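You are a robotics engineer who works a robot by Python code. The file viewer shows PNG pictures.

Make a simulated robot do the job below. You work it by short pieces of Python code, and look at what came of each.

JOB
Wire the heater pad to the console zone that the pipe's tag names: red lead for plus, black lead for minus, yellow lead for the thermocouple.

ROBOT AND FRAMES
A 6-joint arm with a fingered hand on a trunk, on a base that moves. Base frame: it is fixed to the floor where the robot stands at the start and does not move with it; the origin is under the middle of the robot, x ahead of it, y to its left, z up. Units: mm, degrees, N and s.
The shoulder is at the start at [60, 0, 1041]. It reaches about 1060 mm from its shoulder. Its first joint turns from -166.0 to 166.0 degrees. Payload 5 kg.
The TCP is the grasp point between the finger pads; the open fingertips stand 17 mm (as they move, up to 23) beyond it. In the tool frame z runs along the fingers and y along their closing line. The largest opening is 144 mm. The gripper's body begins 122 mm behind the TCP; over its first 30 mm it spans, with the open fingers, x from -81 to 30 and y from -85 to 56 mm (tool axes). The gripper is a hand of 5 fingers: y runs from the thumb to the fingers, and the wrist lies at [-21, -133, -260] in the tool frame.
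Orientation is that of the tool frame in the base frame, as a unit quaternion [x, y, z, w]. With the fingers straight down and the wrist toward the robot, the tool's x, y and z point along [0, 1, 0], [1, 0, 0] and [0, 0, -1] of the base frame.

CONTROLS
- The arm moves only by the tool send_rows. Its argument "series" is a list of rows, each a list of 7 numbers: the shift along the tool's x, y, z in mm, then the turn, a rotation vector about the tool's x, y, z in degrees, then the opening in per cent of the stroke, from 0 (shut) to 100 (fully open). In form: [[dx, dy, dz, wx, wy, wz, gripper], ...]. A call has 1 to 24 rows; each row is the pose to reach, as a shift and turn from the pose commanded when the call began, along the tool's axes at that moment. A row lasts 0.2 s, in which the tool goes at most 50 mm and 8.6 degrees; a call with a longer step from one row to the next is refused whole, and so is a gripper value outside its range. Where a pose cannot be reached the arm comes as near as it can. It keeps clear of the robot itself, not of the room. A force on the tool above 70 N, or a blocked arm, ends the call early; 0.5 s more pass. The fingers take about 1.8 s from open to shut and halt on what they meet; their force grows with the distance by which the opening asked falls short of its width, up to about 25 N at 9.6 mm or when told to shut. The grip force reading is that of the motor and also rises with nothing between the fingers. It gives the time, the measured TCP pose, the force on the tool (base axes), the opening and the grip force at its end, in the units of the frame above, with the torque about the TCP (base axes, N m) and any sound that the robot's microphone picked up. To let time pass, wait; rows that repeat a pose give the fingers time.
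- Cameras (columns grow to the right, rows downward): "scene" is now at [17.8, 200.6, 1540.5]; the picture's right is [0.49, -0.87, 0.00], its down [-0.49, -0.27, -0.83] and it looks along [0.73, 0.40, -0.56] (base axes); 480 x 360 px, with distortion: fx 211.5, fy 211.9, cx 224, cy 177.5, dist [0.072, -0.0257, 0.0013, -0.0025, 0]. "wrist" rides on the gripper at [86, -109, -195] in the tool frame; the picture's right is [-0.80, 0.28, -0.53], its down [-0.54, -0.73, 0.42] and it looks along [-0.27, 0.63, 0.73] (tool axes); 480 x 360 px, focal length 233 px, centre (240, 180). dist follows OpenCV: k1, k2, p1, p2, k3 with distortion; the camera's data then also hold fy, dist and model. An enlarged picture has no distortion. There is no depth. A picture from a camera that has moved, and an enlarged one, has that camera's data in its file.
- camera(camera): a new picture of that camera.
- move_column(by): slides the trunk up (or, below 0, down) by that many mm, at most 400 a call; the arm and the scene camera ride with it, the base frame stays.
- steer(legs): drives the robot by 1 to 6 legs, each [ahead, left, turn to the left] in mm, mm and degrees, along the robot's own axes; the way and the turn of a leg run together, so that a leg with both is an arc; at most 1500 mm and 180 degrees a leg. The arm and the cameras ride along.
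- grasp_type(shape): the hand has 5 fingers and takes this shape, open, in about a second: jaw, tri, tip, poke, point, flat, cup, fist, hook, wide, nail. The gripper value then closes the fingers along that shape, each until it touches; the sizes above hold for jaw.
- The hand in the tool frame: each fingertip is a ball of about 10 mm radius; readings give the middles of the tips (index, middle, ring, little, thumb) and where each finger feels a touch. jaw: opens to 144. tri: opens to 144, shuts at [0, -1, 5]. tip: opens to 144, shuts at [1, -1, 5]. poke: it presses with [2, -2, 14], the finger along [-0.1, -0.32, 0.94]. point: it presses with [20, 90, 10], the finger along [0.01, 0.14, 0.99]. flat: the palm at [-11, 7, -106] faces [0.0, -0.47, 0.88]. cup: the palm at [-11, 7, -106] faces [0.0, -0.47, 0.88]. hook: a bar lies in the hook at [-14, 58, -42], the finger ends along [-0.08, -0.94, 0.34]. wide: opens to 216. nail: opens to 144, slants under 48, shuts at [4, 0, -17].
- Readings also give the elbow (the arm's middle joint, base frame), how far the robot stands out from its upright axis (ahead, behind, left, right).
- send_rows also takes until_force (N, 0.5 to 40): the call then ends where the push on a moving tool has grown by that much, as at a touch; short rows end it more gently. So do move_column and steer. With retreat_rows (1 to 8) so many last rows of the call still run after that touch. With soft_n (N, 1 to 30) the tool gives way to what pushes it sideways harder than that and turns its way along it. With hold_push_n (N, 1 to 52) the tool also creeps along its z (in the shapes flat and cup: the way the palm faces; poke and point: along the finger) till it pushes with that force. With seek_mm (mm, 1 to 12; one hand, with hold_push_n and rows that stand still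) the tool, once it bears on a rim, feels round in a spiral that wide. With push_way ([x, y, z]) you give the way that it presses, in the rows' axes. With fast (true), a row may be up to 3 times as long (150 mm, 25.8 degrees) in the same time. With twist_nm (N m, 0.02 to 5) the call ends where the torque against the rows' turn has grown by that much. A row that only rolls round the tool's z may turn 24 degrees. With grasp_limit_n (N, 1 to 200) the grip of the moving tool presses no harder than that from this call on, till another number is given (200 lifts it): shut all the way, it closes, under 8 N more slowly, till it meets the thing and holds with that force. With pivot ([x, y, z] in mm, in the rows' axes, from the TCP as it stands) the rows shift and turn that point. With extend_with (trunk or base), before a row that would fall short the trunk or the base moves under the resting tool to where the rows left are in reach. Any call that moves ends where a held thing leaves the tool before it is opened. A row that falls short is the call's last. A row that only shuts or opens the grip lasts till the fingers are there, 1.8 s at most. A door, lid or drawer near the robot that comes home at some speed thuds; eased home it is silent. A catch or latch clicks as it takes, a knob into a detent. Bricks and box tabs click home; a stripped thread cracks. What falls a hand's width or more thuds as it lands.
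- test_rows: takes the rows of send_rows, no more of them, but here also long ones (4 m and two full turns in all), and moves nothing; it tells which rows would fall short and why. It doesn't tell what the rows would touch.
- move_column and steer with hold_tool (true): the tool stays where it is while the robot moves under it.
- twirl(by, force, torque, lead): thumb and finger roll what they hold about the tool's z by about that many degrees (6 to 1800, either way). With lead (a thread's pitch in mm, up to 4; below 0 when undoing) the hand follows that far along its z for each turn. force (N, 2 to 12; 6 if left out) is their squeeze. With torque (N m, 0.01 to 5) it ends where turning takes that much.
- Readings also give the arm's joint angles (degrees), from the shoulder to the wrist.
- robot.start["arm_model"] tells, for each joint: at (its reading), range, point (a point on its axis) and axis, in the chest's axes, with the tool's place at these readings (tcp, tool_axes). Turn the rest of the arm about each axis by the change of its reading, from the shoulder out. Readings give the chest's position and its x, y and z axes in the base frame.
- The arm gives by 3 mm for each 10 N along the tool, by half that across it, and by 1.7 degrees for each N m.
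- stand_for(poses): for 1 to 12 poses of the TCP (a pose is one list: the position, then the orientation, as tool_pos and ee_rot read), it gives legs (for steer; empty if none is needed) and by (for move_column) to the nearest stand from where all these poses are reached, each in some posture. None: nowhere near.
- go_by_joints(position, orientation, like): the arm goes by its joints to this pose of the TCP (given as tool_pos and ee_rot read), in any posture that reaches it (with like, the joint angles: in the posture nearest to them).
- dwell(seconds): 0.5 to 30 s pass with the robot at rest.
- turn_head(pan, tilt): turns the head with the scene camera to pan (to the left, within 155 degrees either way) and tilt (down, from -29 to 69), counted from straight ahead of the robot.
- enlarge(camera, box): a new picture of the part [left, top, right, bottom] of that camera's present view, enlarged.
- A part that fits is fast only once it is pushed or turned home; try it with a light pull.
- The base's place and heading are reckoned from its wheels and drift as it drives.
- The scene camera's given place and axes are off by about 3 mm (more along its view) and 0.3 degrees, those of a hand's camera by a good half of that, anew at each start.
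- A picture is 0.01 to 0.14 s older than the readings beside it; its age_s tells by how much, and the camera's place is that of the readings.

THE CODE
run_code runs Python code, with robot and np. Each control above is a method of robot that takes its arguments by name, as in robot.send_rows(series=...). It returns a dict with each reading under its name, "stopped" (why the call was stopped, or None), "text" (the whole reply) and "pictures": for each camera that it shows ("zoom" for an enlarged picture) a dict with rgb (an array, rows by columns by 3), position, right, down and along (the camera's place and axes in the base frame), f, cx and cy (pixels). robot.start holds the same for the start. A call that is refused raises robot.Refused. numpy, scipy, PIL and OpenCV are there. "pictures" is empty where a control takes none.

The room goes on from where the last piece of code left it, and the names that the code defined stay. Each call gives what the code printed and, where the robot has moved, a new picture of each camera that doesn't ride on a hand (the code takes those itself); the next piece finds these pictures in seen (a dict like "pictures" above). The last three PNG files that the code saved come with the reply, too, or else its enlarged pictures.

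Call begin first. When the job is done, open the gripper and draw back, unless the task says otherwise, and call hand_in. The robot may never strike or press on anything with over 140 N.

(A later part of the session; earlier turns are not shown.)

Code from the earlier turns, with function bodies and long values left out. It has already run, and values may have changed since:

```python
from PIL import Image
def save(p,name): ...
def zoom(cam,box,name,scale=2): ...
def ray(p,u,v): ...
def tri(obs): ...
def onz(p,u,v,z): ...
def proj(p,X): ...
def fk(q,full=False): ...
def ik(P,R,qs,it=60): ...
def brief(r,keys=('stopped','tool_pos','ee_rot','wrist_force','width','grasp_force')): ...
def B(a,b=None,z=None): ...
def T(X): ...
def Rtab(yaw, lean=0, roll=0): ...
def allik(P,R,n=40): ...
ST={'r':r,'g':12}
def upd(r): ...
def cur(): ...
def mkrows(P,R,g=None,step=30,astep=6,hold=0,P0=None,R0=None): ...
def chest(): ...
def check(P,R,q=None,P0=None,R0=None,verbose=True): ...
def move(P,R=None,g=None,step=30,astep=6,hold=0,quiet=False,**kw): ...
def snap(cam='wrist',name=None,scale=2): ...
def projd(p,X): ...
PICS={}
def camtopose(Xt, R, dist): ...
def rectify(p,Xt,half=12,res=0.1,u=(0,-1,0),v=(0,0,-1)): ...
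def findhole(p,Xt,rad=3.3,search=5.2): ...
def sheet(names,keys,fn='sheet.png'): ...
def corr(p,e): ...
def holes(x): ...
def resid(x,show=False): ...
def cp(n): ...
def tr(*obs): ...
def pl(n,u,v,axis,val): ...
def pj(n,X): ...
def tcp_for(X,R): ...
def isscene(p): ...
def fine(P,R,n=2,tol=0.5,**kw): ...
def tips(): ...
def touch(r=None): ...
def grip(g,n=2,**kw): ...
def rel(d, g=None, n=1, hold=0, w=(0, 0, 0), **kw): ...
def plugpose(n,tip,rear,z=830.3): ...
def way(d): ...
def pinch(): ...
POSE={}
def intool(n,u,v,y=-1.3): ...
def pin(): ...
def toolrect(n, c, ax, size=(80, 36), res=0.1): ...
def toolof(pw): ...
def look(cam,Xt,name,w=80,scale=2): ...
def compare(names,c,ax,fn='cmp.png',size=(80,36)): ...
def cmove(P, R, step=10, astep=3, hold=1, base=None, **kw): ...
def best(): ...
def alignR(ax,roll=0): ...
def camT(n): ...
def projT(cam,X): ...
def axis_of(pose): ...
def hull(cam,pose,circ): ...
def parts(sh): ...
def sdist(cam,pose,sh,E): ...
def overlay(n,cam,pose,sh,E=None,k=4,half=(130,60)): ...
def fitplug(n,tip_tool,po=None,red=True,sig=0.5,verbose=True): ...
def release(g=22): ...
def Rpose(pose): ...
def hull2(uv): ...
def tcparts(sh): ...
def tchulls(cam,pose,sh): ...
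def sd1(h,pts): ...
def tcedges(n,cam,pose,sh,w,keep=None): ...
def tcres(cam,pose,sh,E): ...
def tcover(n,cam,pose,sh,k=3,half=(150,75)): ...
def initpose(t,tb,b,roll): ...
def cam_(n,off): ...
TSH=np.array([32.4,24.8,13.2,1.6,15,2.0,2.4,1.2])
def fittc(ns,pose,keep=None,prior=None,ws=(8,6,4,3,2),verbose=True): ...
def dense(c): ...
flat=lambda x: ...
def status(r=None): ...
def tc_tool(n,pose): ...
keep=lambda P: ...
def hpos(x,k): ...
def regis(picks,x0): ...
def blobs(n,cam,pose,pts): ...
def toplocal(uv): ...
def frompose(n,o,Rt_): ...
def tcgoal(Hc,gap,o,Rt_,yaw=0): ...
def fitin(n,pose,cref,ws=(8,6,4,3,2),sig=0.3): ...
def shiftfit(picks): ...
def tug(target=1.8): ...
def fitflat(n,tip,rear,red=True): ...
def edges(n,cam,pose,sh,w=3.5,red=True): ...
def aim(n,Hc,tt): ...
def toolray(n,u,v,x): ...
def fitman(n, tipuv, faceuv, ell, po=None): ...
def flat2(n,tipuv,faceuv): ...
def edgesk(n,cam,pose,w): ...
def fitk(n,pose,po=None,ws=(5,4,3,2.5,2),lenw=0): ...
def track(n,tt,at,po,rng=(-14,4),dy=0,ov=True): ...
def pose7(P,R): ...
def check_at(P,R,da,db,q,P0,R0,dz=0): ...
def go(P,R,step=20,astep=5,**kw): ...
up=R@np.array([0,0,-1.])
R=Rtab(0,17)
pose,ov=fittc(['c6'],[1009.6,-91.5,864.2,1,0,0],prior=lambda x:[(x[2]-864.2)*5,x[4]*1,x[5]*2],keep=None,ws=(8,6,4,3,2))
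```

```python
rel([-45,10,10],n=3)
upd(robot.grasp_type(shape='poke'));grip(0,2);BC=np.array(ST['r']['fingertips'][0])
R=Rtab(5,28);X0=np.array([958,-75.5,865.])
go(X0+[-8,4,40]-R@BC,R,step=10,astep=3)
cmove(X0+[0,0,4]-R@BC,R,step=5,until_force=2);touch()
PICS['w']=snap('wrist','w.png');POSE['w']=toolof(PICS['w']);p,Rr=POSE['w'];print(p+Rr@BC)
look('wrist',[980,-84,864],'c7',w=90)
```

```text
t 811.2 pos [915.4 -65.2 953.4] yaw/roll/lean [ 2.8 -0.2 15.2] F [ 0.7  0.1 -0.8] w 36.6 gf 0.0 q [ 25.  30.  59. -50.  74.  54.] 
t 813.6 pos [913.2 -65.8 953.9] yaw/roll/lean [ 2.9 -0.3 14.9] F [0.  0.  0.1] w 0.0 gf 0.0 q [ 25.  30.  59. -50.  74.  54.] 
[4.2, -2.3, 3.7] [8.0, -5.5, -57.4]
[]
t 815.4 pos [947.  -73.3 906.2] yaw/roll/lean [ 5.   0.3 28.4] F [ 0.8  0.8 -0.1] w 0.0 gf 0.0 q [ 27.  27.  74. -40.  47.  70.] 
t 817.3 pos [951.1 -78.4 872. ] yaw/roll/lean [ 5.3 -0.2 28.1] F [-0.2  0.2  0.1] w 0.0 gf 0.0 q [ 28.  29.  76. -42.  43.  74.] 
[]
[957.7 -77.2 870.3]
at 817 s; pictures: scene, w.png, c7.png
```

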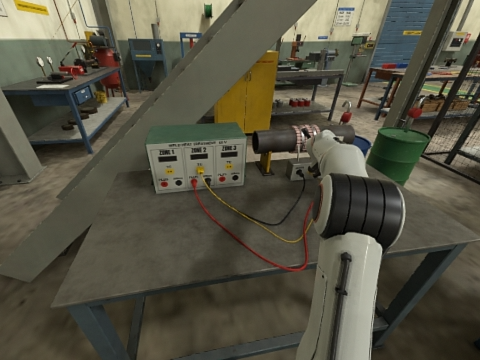

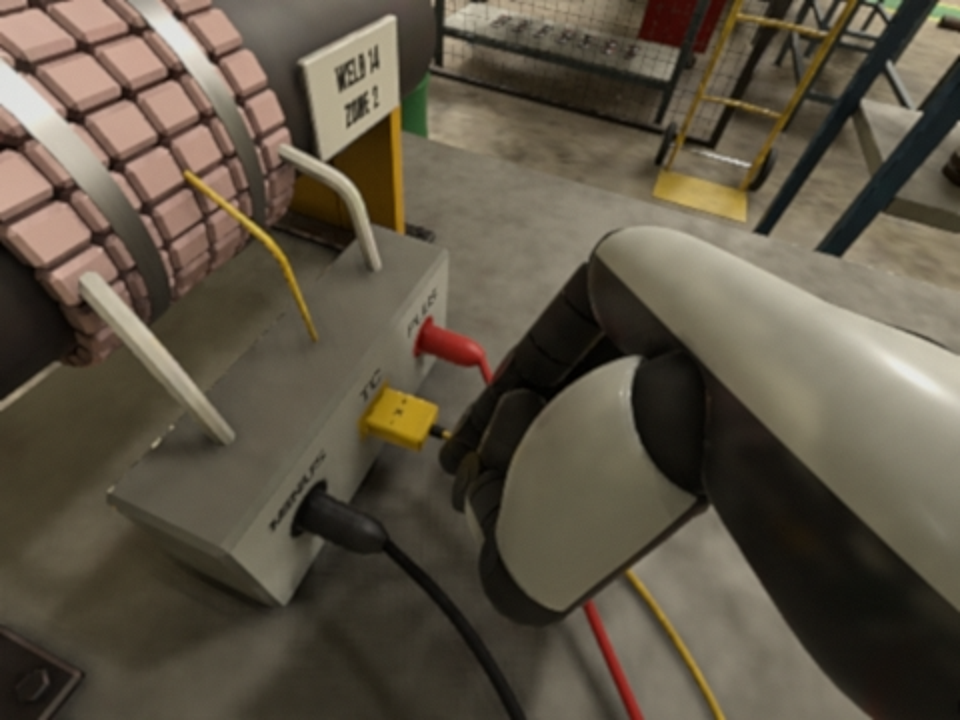

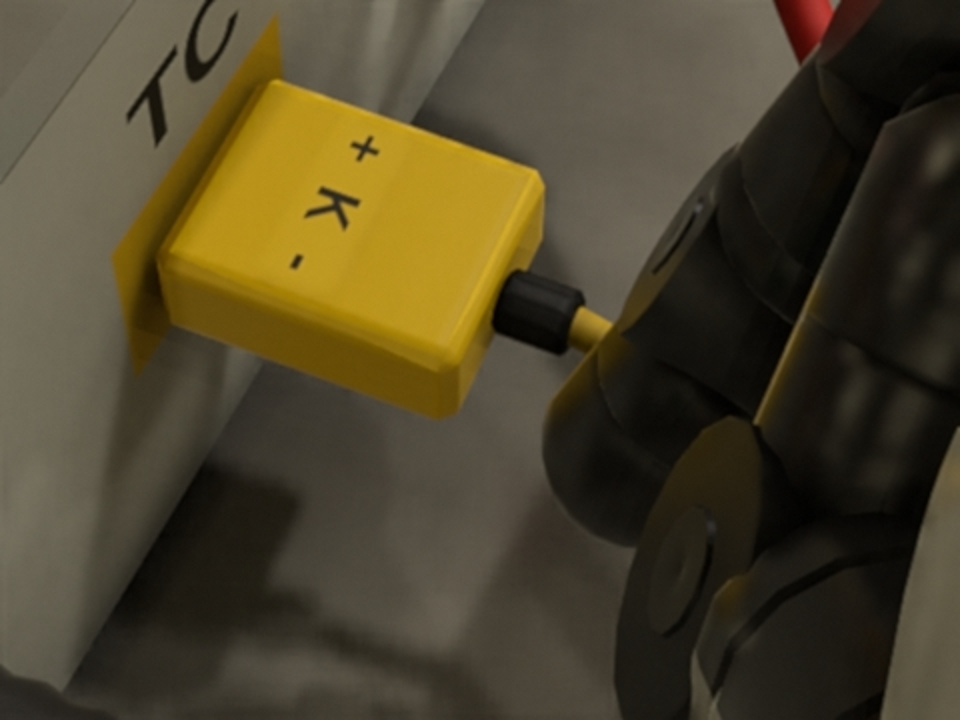

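```python
c_top=pl('c7',452,368,2,870);c_bot=pl('c7',445,415,2,858);sr=pl('c7',575,322,2,864.2);ball=pl('c7',630,460,2,870);print(c_top,c_bot,sr,ball,pj('c7',POSE['c7'][0]+POSE['c7'][1]@BC))
tb=sr[1]+12.5;db=tb-ball[1];print('db',db)
rel([4,db,-4.5],n=4,until_force=2.5);touch()
r=rel([9,0,0],n=10,until_force=3);touch();p,Rr=cur();print(p+Rr@BC)
look('wrist',[985,-86,864],'c8',w=80)
```

```text
[978.  -78.3 870. ] [979.3 -79.2 858. ] [970.6 -91.  864.2] [958.6 -76.5 870. ] [641.4 456.6]
db -1.9717887902984046
t 818.6 pos [955.1 -80.6 867.6] yaw/roll/lean [ 5.2 -0.3 28. ] F [-0.1  0.1  0.3] w 0.0 gf 0.1 q [ 28.  30.  75. -42.  42.  75.] 
[]
t 820.0 pos [956.8 -79.  867.1] yaw/roll/lean [ 5.1 -0.3 28. ] F [-2.8  0.9  1. ] w 0.0 gf 0.0 q [ 27.  30.  75. -42.  42.  75.] STOP:stopped in row 4: the force on the tool changed by as much as was asked; the commanded pose now lies on the row's line, as far along as the tool got
[]
[962.  -76.3 865.8]
at 820 s; pictures: scene, c8.png
```

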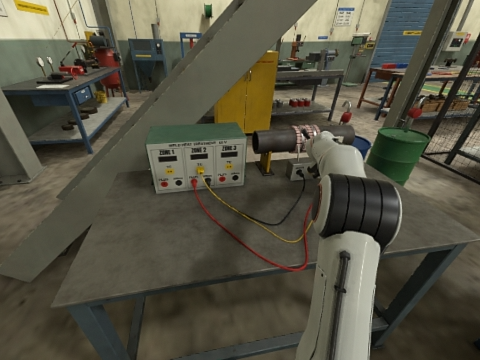

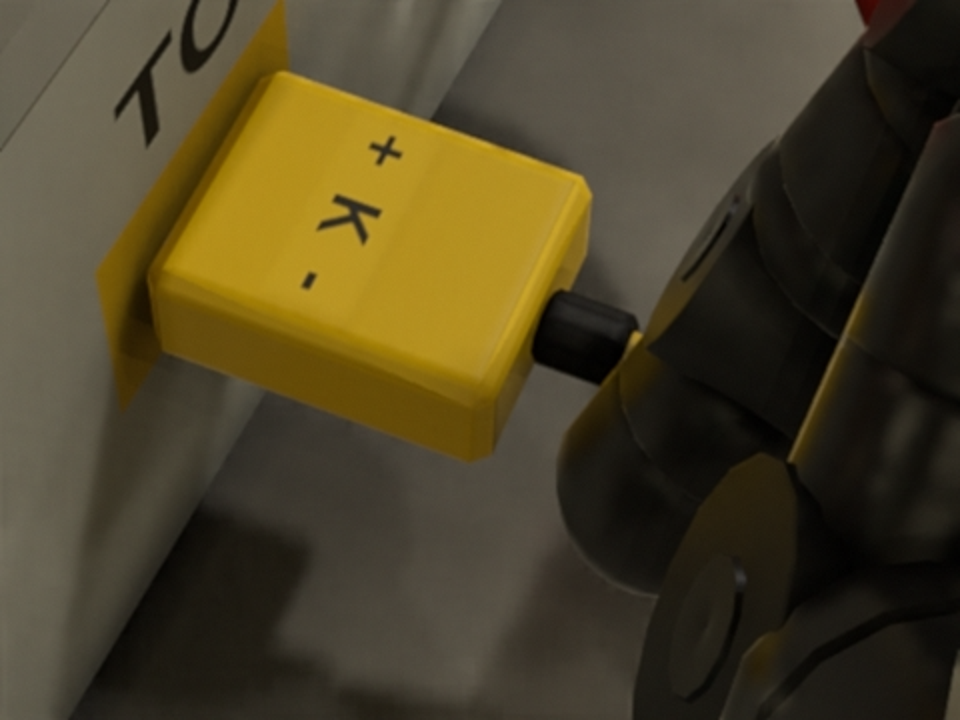

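```python
rel([-4,1,0],n=2)
R=Rtab(5,28,-12);p,Rr=best();Xb=p+Rr@BC
cmove(np.array([958,-75.0,865.0])-R@BC,R,step=3,astep=3,until_force=3)
r=rel([13,0,0],n=13,until_force=3);touch();p,Rr=cur();print(p+Rr@BC)
look('wrist',[985,-86,864],'c8',w=80)
```

```text
t 820.7 pos [952.3 -79.3 867.7] yaw/roll/lean [ 5.2 -0.3 28.1] F [1.4 0.6 0.8] w 0.0 gf 0.0 q [ 28.  30.  76. -42.  42.  75.] 
t 822.0 pos [950.7 -76.9 867.7] yaw/roll/lean [  5.  -12.   27.7] F [-1.  -0.3  0.2] w 0.0 gf 0.0 q [ 24.  27.  84. -69.  38.  99.] 
t 825.5 pos [962.9 -76.5 868.4] yaw/roll/lean [  4.9 -11.8  27.7] F [-1.   1.4  1.1] w 0.0 gf 0.1 q [ 23.  29.  81. -68.  39.  97.] STOP:stopped in row 13: the force on the tool changed by as much as was asked; the commanded pose now lies on the row's line, as far along as the tool got
['touch: [[5.0, 7.7, 6.3], -, -, -, -]']
[968.1 -74.  866.6]
at 826 s; pictures: scene, c8.png
```

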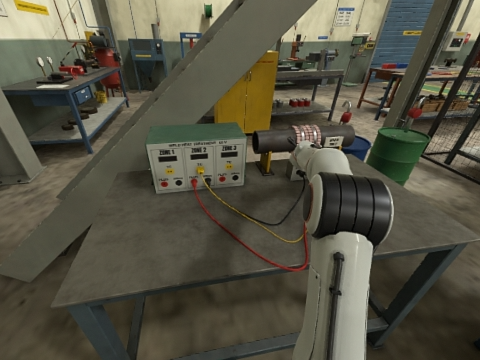

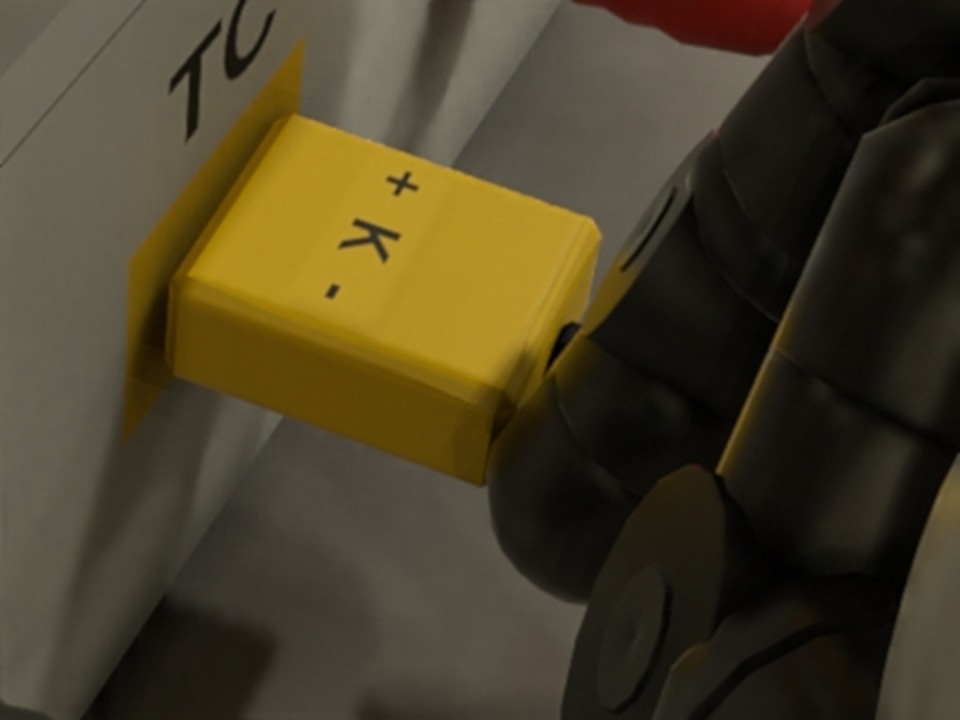

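```python
r=rel([8,0.5,-1],n=14,until_force=10);touch();p,Rr=cur();print(p+Rr@BC)
look('wrist',[995,-86,864],'c9',w=70)
rel([-8,2,0],n=2);touch()
rel([-10,3,45],n=4)
go([962,-75,945],Rtab(3,15),step=10,astep=3)
look('wrist',[1005,-92,864],'c10',w=40)
```

```text
t 828.4 pos [966.  -71.6 867.8] yaw/roll/lean [  5.2 -11.8  27.7] F [-7.1  5.9  0.1] w 0.0 gf 0.0 q [ 23.  29.  81. -68.  40.  97.] STOP:stopped in row 12: the force on the tool changed by as much as was asked; the commanded pose now lies on the row's line, as far along as the tool got
['touch: [[7.9, 2.5, 12.1], -, -, -, -]']
[971.2 -69.2 866. ]
t 829.3 pos [959.4 -74.7 867.4] yaw/roll/lean [  5.  -11.9  27.8] F [ 0.3 -0.6  0.1] w 0.0 gf 0.0 q [ 23.  28.  83. -68.  39.  98.] 
[]
t 830.6 pos [950.1 -71.3 911.3] yaw/roll/lean [  5.  -11.9  27.7] F [-0.5 -0.7  0.8] w 0.0 gf 0.1 q [ 24.  24.  82. -63.  42.  91.] 
t 832.3 pos [960.7 -76.1 945.4] yaw/roll/lean [ 2.6  0.  15.4] F [-0.3 -0.2  0.6] w 0.0 gf 0.1 q [ 24.  42.  42. -51.  80.  49.]
at 832 s; pictures: scene, c9.png, c10.png
```

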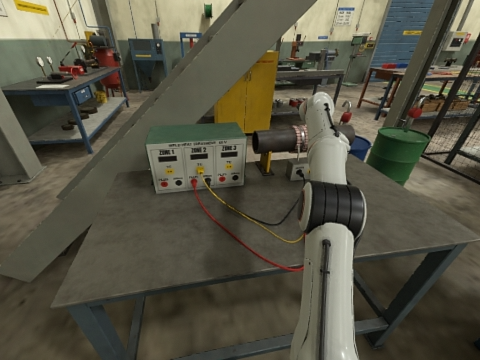

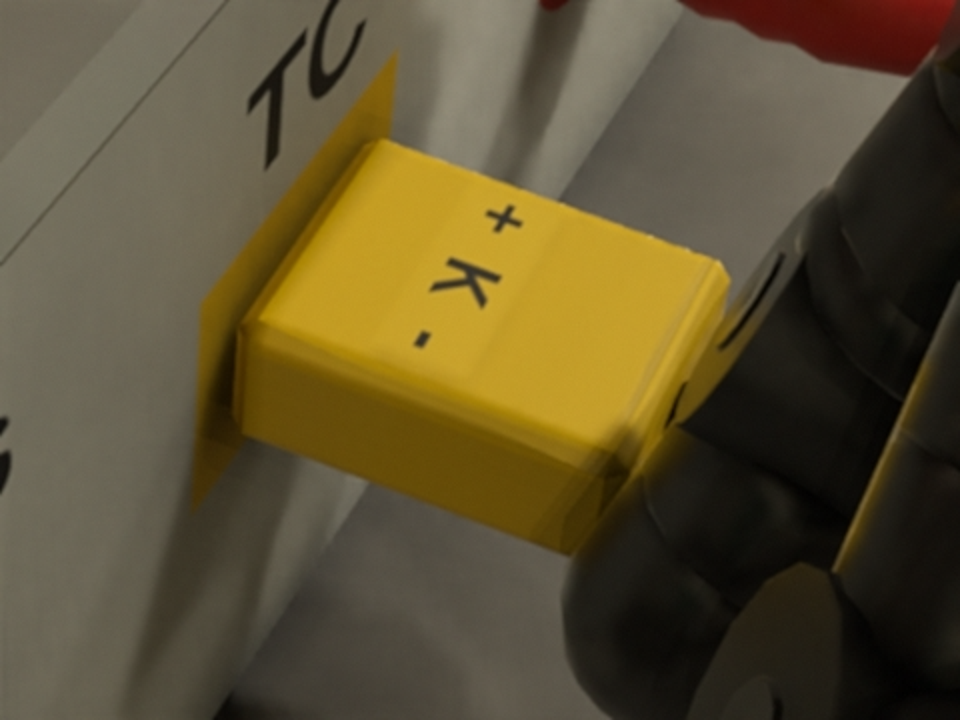

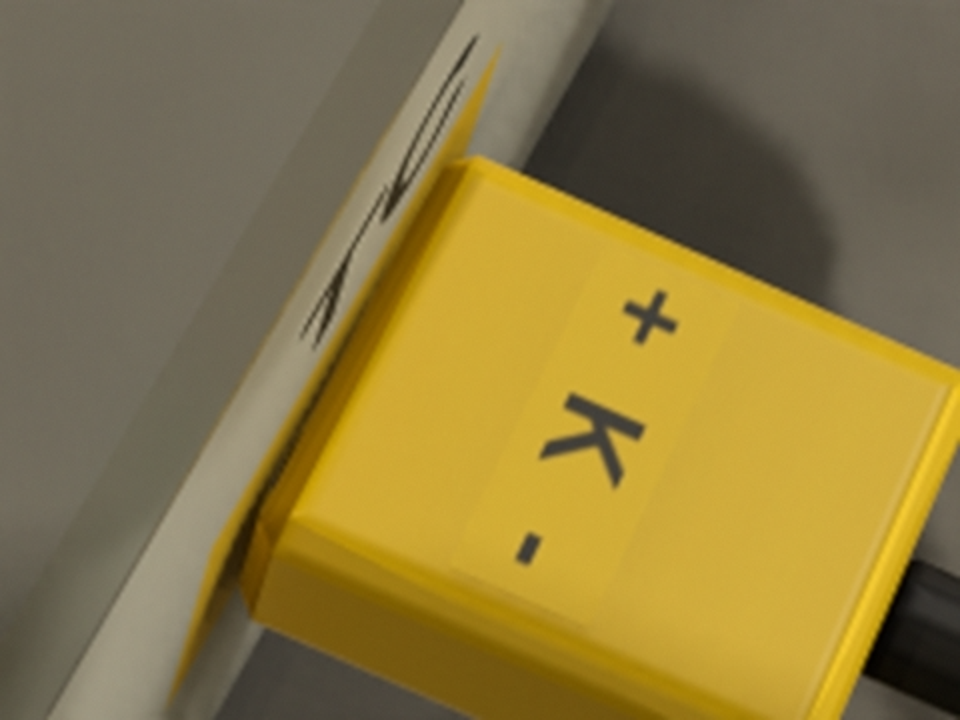

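```python
print('patch corners',pl('c10',502,45,2,864.2-11),pl('c10',170,705,2,864.2-11),pl('c10',213,555,2,864.2+11))
print('plug front top',pl('c10',445,168,2,869),pl('c10',255,525,2,869))
print('plug top edge',pl('c10',478,160,2,870.5),pl('c10',945,368,2,870.5))
print('before',pl('c5',465,128,2,870.5),pl('c5',945,340,2,870.5))
a=PICS['c10']['rgb'];Image.fromarray((255*(a/255.)**0.7).astype('u1')[60:360,40:300]).resize((780,900),Image.BICUBIC).save('z.png')
```

```text
patch corners [1011.9 -113.9  853.2] [1009.8  -70.9  853.2] [1009.8  -71.   875.2]
plug front top [1009.8  -98.2  869. ] [1009.3  -75.7  869. ]
plug top edge [1008.4  -98.7  870.5] [980.6 -99.8 870.5]
before [1009.2 -100.4  870.5] [ 980.7 -101.7  870.5]
at 832 s; pictures: z.png
```

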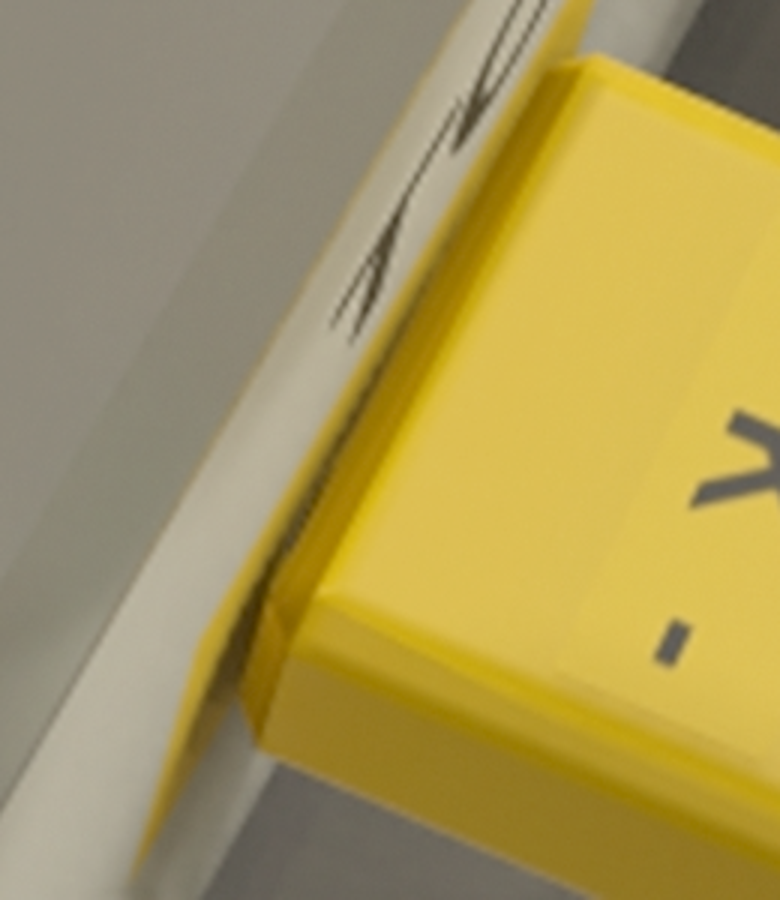

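```python
rel([-50,0,15],n=3)
upd(robot.grasp_type(shape='tip'));grip(25,3);ft=np.array(ST['r']['fingertips']);print(ft)
PT=(ft[0]+ft[4])/2;print(PT,np.linalg.norm(ft[0]-ft[4]))
R=Rtab(0,22);X=np.array([987,-88.5,865.5])
go(X+[-8,0,45]-R@PT,R,step=10,astep=3)
cmove(X+[0,0,24]-R@PT,R,step=5,until_force=2);touch()
PICS['w']=snap('wrist','w.png');POSE['w']=toolof(PICS['w']);p,Rr=POSE['w'];print(p+Rr@PT)
look('wrist',[988,-88,868],'c11',w=110)
```

```text
t 833.3 pos [910.5 -75.9 960.3] yaw/roll/lean [ 2.9  0.  15.1] F [ 0.5  0.3 -1.1] w 0.0 gf 0.2 q [ 26.  31.  57. -49.  75.  52.] 
t 837.0 pos [911.7 -76.5 960.4] yaw/roll/lean [ 2.9  0.  15.1] F [0.2 0.1 0.1] w 34.3 gf 0.0 q [ 26.  31.  57. -49.  75.  52.] 
[1.1, 27.0, 6.4] [0.6, -29.4, 4.1]
[]
[[  1.1  27.    6.4]
 [-11.7  -5.4 -66.7]
 [-35.1 -10.7 -78.4]
 [-52.2 -11.8 -87.8]
 [  0.6 -29.4   4.1]]
[ 0.9 -1.2  5.2] 56.449092109616785
t 839.3 pos [974.6 -89.6 916.3] yaw/roll/lean [ 0.2 -0.  22. ] F [-0.3  0.3  0.3] w 34.4 gf 0.0 q [ 25.  39.  52. -48.  67.  63.] 
t 840.9 pos [984.5 -86.7 892.6] yaw/roll/lean [ 0.2 -0.  22. ] F [0.1 1.1 0.2] w 34.4 gf 0.0 q [ 25.  41.  53. -48.  65.  66.] 
[]
[986.  -87.8 889.1]
at 841 s; pictures: scene, w.png, c11.png
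```

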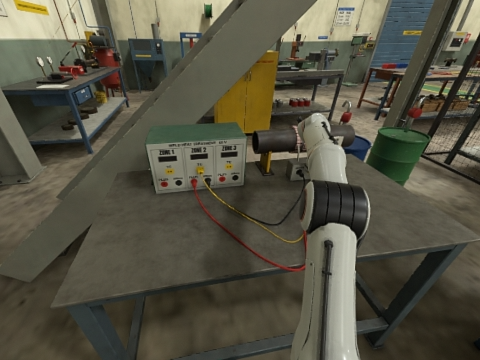

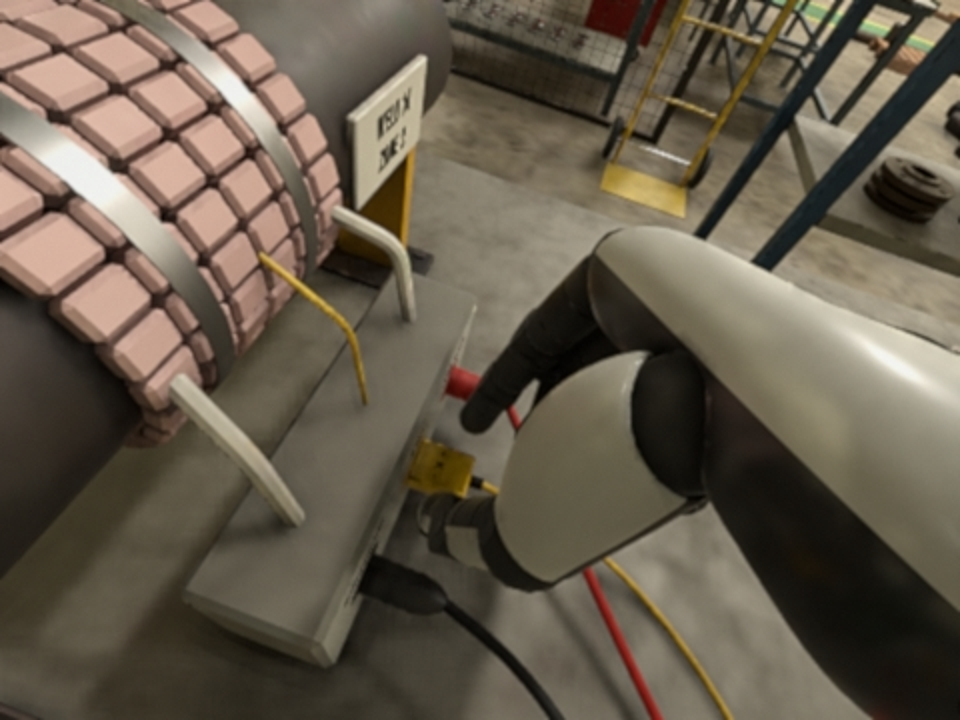

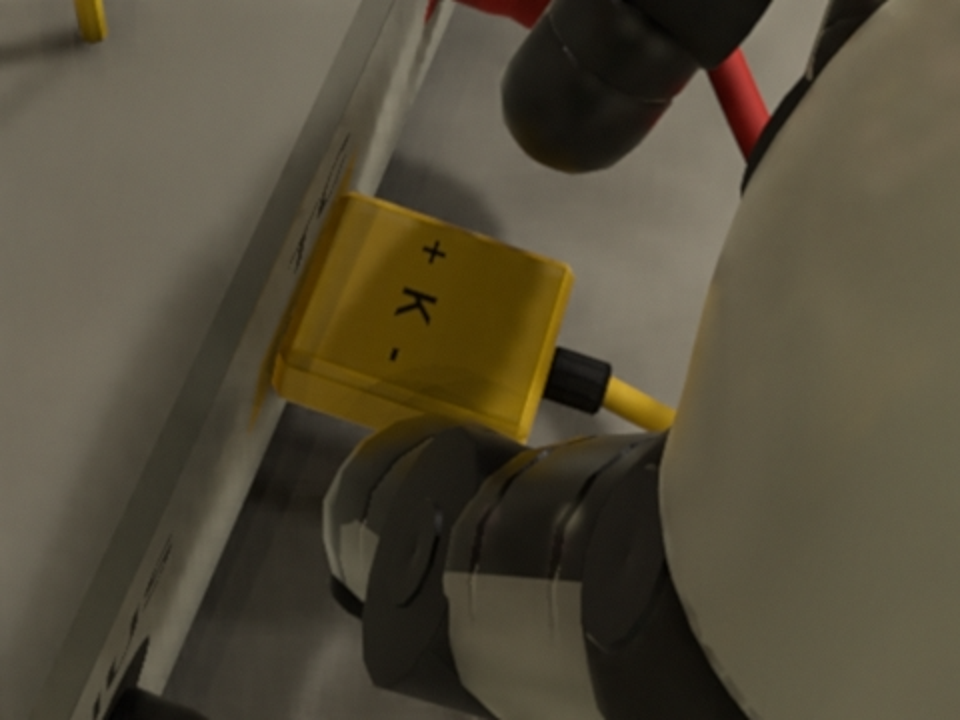

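```python
e1=pl('c11',465,232,2,870.5);e2=pl('c11',410,385,2,870.5);cb=(e1[1]+e2[1])/2;print(e1,e2,cb)
p,Rr=POSE['c11'];now=p+Rr@PT
r=rel([988-now[0],cb-now[1],865-now[2]],n=14,until_force=2.5);touch();p,Rr=cur();print(p+Rr@PT)
if not r['stopped']:
    grip(0,3,grasp_limit_n=5)
    grip(0,2,grasp_limit_n=20)
look('wrist',[992,-88,866],'c12',w=80)
```

```text
[ 993.5 -102.   870.5] [993.1 -80.2 870.5] -91.11425051984415
t 844.1 pos [985.1 -90.6 869.6] yaw/roll/lean [ 0.1 -0.  22.1] F [-0.4 -0.4  0.7] w 34.4 gf 0.0 q [ 25.  41.  56. -48.  61.  68.] 
[]
[987.9 -89.4 865.1]
t 845.8 pos [985.3 -90.5 869.4] yaw/roll/lean [ 0.1  0.  22. ] F [ 0.2 -0.2 -0. ] w 21.1 gf 4.7 q [ 25.  41.  56. -48.  61.  69.] 
[0.4, 19.0, 6.4] [0.5, -22.5, 3.5]
['touch: [[0.9, 11.5, 6.2], -, -, -, [-0.3, -13.8, 3.9]]']
t 846.6 pos [985.3 -90.5 869.4] yaw/roll/lean [ 0.1  0.  22. ] F [ 0.7 -0.3  0.3] w 19.6 gf 19.8 q [ 25.  41.  56. -48.  61.  69.] 
[1.2, 18.4, 6.1] [0.1, -21.9, 3.7]
['touch: [[1.1, 11.0, 5.6], -, -, -, [0.3, -13.8, 3.3]]']
at 847 s; pictures: scene, c12.png
```

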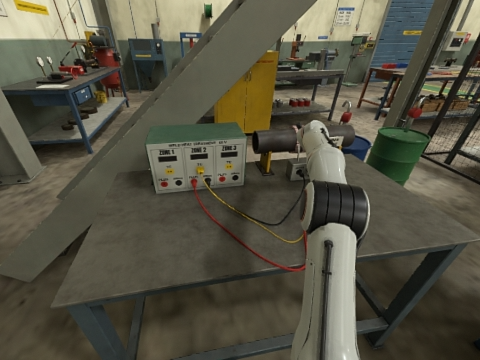

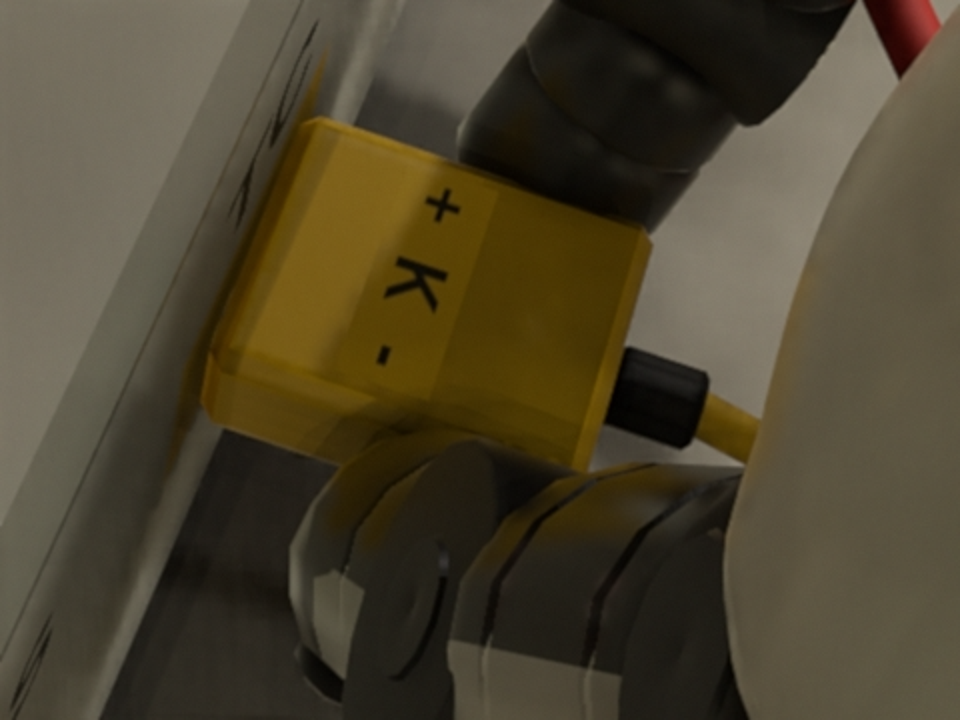

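```python
r=rel([1,0.9,0],n=2,hold=1,grasp_limit_n=25)
r=rel([8,0,0],n=14,until_force=17);touch()
look('wrist',[996,-88,866],'c13',w=60)
tug(2.2);touch()
look('wrist',[996,-88,866],'c14',w=60)
```

```text
t 847.3 pos [986.7 -89.5 869.9] yaw/roll/lean [ 0.1  0.  22. ] F [-4.  -0.1  0.3] w 18.7 gf 24.9 q [ 25.  41.  55. -49.  62.  68.] 
t 850.3 pos [988.4 -89.8 870.3] yaw/roll/lean [-0.6  0.1 21.5] F [-17.8   1.3  -0.4] w 18.2 gf 25.0 q [ 24.  43.  53. -49.  64.  68.] 
['touch: [[-0.1, 11.5, 6.1], -, -, -, [-2.0, -14.2, 4.2]]']
t 851.4 pos [987.9 -89.7 870.2] yaw/roll/lean [-0.1 -0.  21.8] F [-10.4  -0.7  -0.1] w 18.2 gf 25.1 q [ 25.  42.  54. -49.  63.  68.] 
t 852.5 pos [987.  -90.2 870.2] yaw/roll/lean [ 0.   0.1 21.9] F [-0.7 -2.3 -0.1] w 18.1 gf 25.2 q [ 25.  41.  55. -49.  62.  68.] 
t 853.6 pos [983.6 -89.5 868.4] yaw/roll/lean [-0.5  0.2 21.8] F [-5.7 -1.7 -0.2] w 18.8 gf 24.3 q [ 25.  41.  55. -49.  62.  69.] 
t 854.7 pos [983.1 -89.5 868.5] yaw/roll/lean [-0.5  0.2 21.8] F [-2.2 -2.5 -0.3] w 18.8 gf 24.9 q [ 25.  41.  56. -49.  62.  69.] 
t 855.8 pos [981.4 -89.  868.8] yaw/roll/lean [-0.4  0.  21.9] F [ 2.6 -3.3 -0.3] w 18.3 gf 25.5 q [ 25.  41.  56. -49.  62.  69.] 
t 856.3 pos [981.5 -89.1 868.9] yaw/roll/lean [-0.4  0.2 21.8] F [ 1.3 -3.4  0.1] w 18.3 gf 24.6 q [ 25.  41.  56. -49.  62.  69.] 
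['touch: [[7.7, 12.5, 5.5], -, -, -, [2.9, -13.6, 4.4]]']
at 856 s; pictures: scene, c13.png, c14.png
```

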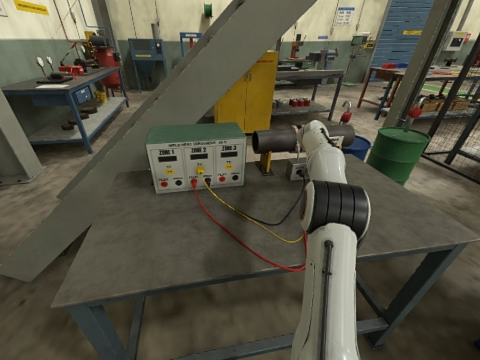

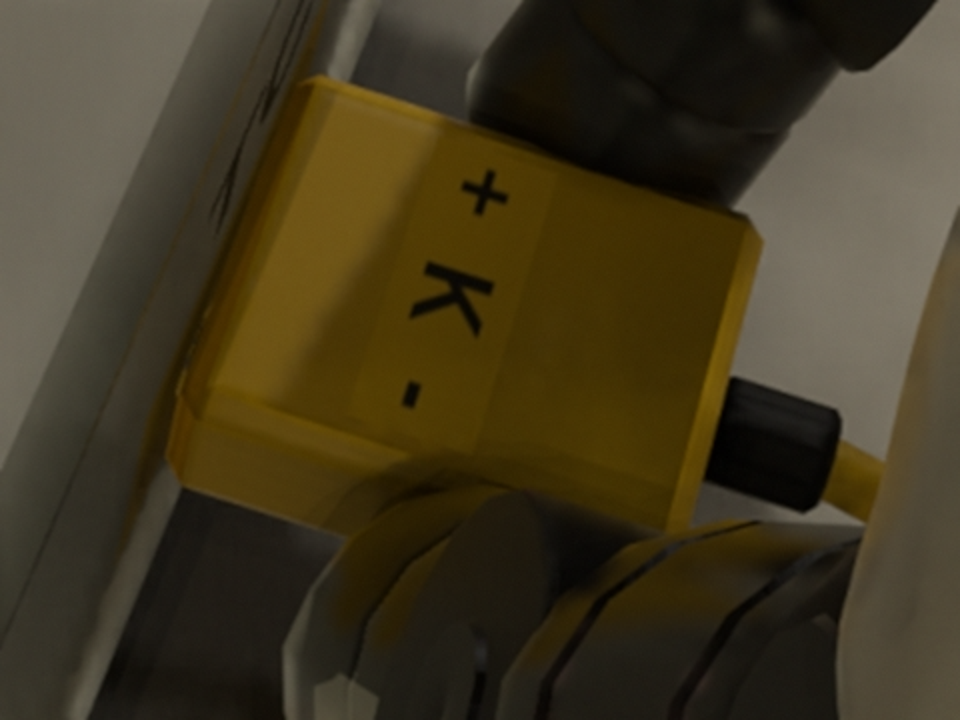

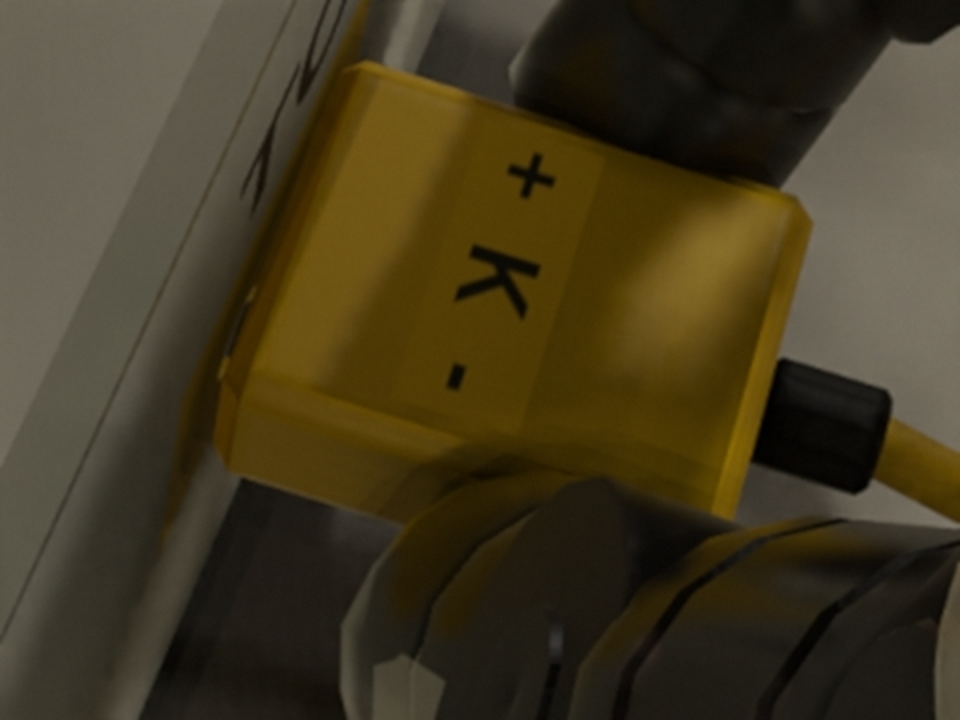

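```python
r=rel([8,-0.8,0],n=10,until_force=14);touch()
for i in range(4):
    Fa=T(ST['r'].get('mean force',ST['r']['wrist_force']))[0]
    if Fa>-4:break
    rel([max(-2.5,(Fa+2.5)*0.3),0,0],n=2,hold=2)
release(24)
R=cur()[1];up=R@np.array([0,0,-1.])
rel(up*30+np.array([-2,0,0]),n=6,until_force=3);touch()
go([962,-75,955],Rtab(3,15),step=10,astep=3)
look('wrist',[1005,-92,864],'c15',w=40)
look('wrist',[1000,-85,864],'c16',w=150)
```

```text
t 858.1 pos [986.2 -87.6 869.9] yaw/roll/lean [-0.4  0.  21.9] F [5.7 0.5 2.6] w 16.7 gf 25.6 q [ 25.  41.  55. -49.  62.  69.] STOP:stopped in row 6: the force on the tool changed by as much as was asked; the commanded pose now lies on the row's line, as far along as the tool got
['touch: [[1.2, 10.9, 6.1], -, -, -, [-0.1, -15.1, 3.8]]']
t 860.7 pos [984.5 -87.5 869.6] yaw/roll/lean [-0.4  0.  21.9] F [-0.3  0.2  0.1] w 33.4 gf 0.0 q [ 25.  41.  55. -49.  62.  69.] 
[]
t 862.4 pos [968.4 -89.4 895.9] yaw/roll/lean [-0.4  0.  21.9] F [-0.2  0.2  0.8] w 33.3 gf 0.1 q [ 25.  38.  57. -48.  64.  66.] 
[]
t 864.3 pos [961.3 -74.8 956.3] yaw/roll/lean [ 3.2 -0.1 15.1] F [ 0.3  0.1 -0.4] w 33.3 gf 0.0 q [ 24.  42.  39. -52.  82.  47.]
at 864 s; pictures: scene, c15.png, c16.png
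```

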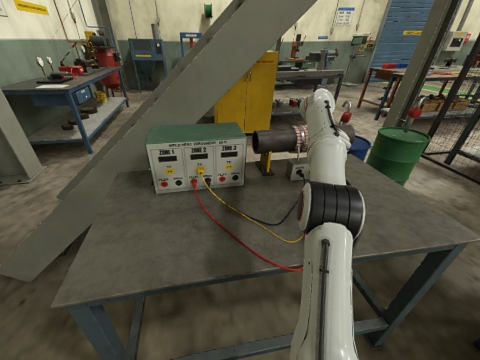

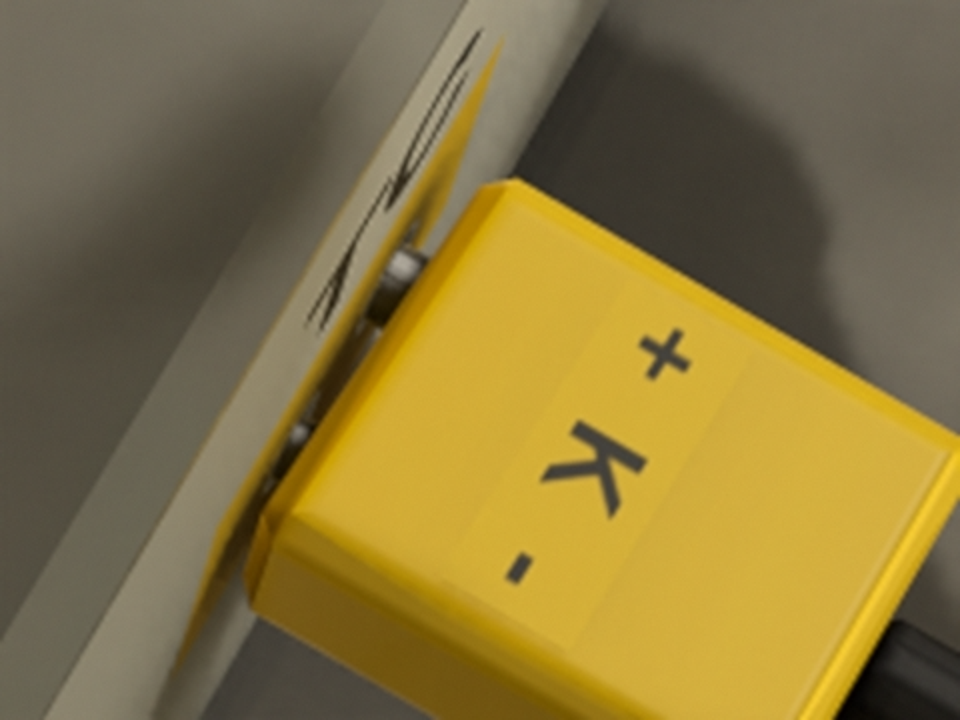

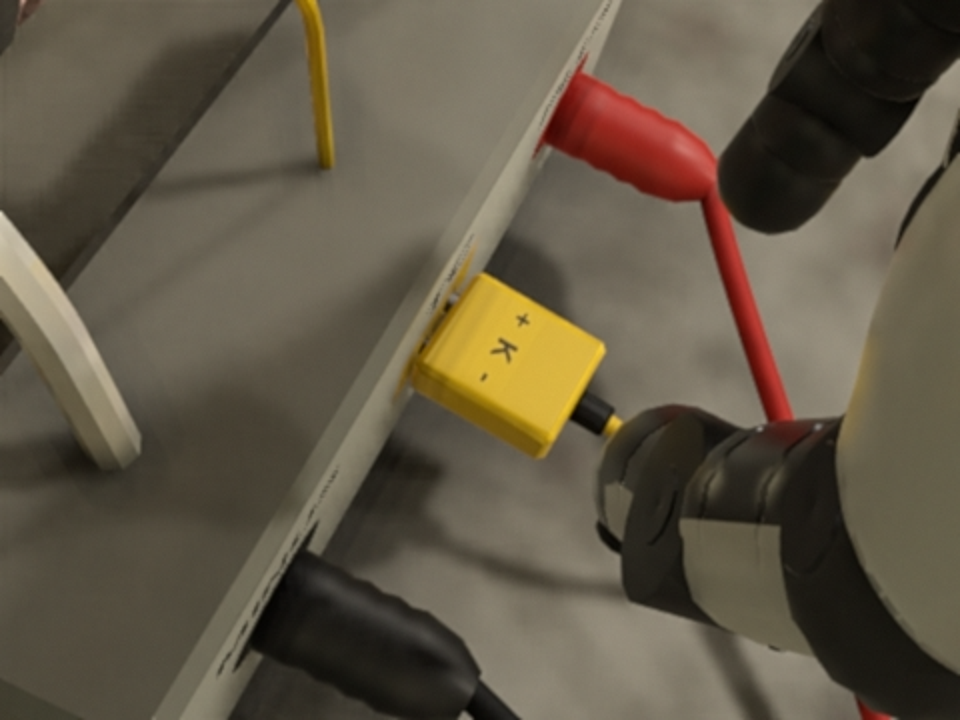

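```python
print('front',pl('c15',485,187,2,869),pl('c15',260,520,2,869),'patch',pl('c15',505,35,2,853.2),pl('c15',218,528,2,875.2),'top edge',pl('c15',520,180,2,870.5),pl('c15',950,432,2,870.5))
R=Rtab(-1,22);X=np.array([987,-88.5,865.5])
go(X+[-8,0,45]-R@PT,R,step=10,astep=3)
cmove(X+[0,0,24]-R@PT,R,step=5,until_force=2);touch()
look('wrist',[992,-88,868],'c17',w=80)
```

```text
front [1007.4  -98.3  869. ] [1009.1  -75.7  869. ] patch [1012.  -114.7  853.2] [1010.3  -72.   875.2] top edge [1005.8  -98.9  870.5] [978.  -96.9 870.5]
t 865.7 pos [976.9 -89.3 914.1] yaw/roll/lean [-0.7  0.1 22. ] F [ 0.1  0.7 -0.3] w 33.3 gf 0.0 q [ 25.  40.  51. -49.  68.  64.] 
t 867.2 pos [983.6 -90.1 895.2] yaw/roll/lean [-1.3  0.1 22.3] F [ 0.5  0.6 -0.2] w 33.3 gf 0.1 q [ 24.  41.  52. -49.  66.  66.] 
[]
at 867 s; pictures: scene, c17.png
```

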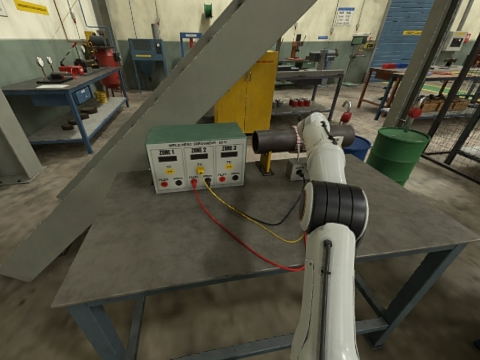

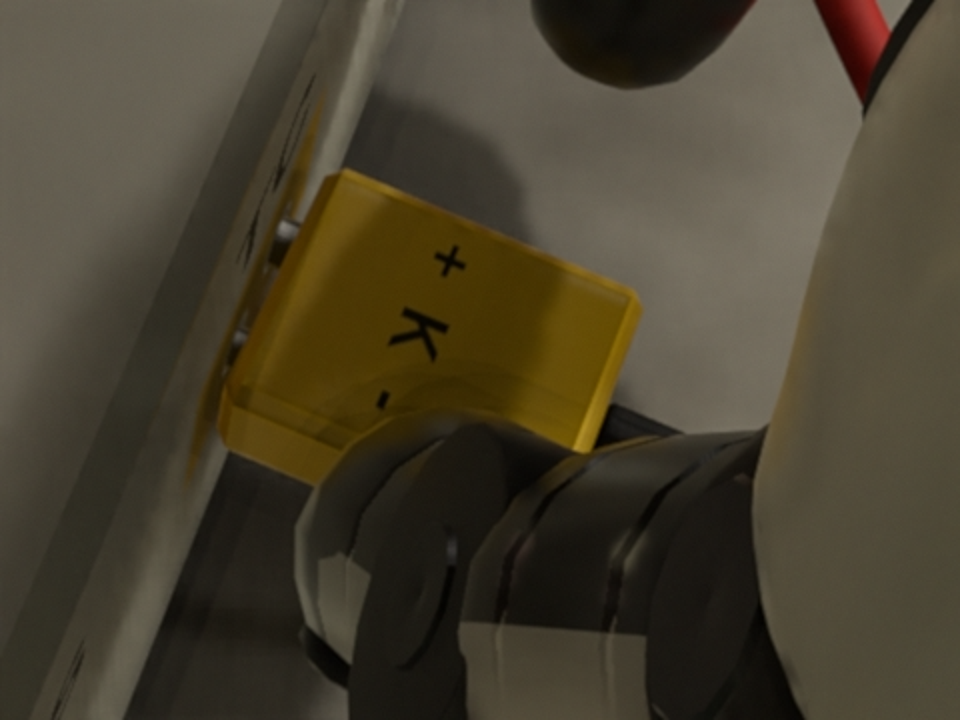

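```python
e1=pl('c17',346,172,2,870.5);e2=pl('c17',634,291,2,870.5);sl=(e2[1]-e1[1])/(e2[0]-e1[0]);cb=e1[1]+sl*(987-e1[0])+11.0;cb0=e1[1]+sl*(1010-e1[0])+11.0;print(e1,e2,cb,cb0)
p,Rr=POSE['c17'];now=p+Rr@PT;print(now)
r=rel([986.5-now[0],cb-now[1],864.5-now[2]],n=14,until_force=2.5);touch();p,Rr=cur();print(p+Rr@PT)
if not r['stopped']:
    grip(0,3,grasp_limit_n=5)
    grip(0,2,grasp_limit_n=25)
    rel([1.0,cb0-cb,0],n=3,hold=3)
    for i in range(5):
        r=rel([2,0,0],n=2,hold=3)
        F=T(r.get('mean force',r['wrist_force']));print('  mean',F)
        if F[0]<-15.5:break
look('wrist',[998,-88,866],'c18',w=60)
```

```text
[1007.6  -99.3  870.5] [978.9 -97.5 870.5] -87.01857900745225 -88.49488131385156
[988.3 -89.3 889.6]
t 870.3 pos [982.2 -87.  869.7] yaw/roll/lean [-1.3  0.1 22.3] F [ 0.3  0.8 -0.1] w 33.3 gf 0.1 q [ 24.  40.  56. -50.  62.  70.] 
[]
[985.  -85.8 865.2]
t 872.0 pos [982.1 -86.8 870.1] yaw/roll/lean [-1.3  0.1 22.2] F [-0.2 -0.3  0.2] w 19.3 gf 4.6 q [ 24.  40.  56. -49.  62.  70.] 
[1.3, 19.4, 5.9] [-0.2, -23.2, 4.2]
['touch: [[0.9, 10.9, 5.6], -, -, -, [0.2, -13.7, 4.2]]']
t 872.7 pos [982.2 -86.8 869.8] yaw/roll/lean [-1.3  0.  22.2] F [0.2 0.2 0.1] w 18.8 gf 24.9 q [ 24.  40.  56. -50.  62.  70.] 
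[0.6, 17.9, 6.2] [0.0, -20.4, 3.4]
['touch: [[0.2, 12.3, 6.8], -, -, -, [0.0, -12.7, 3.3]]']
t 874.0 pos [983.1 -88.5 870.7] yaw/roll/lean [-1.3  0.1 22.2] F [-1.8  0.5 -0.1] w 17.7 gf 25.3 q [ 24.  41.  56. -50.  62.  70.] 
t 875.1 pos [984.1 -90.4 870.5] yaw/roll/lean [-1.5  0.2 22.1] F [-6.1  0.4  0.2] w 17.8 gf 25.4 q [ 24.  41.  55. -50.  63.  70.] 
  mean [-6.1  0.4  0.2]
t 876.2 pos [985.3 -88.2 870.4] yaw/roll/lean [-1.4  0.2 22.1] F [-8.2  0.3  0.6] w 17.2 gf 25.2 q [ 24.  42.  54. -50.  63.  70.] 
  mean [-8.2  0.3  0.6]
t 877.3 pos [985.8 -88.5 870.6] yaw/roll/lean [-1.3  0.2 22.1] F [-12.3   2.6   0.4] w 17.2 gf 25.2 q [ 24.  42.  54. -50.  64.  69.] 
  mean [-12.3   2.6   0.4]
t 878.6 pos [986.1 -88.5 869.9] yaw/roll/lean [-1.5  0.2 22. ] F [-16.8   3.3   0.3] w 17.3 gf 25.4 q [ 24.  42.  53. -50.  64.  69.] 
  mean [-16.8   3.3   0.3]
at 879 s; pictures: scene, c18.png
```

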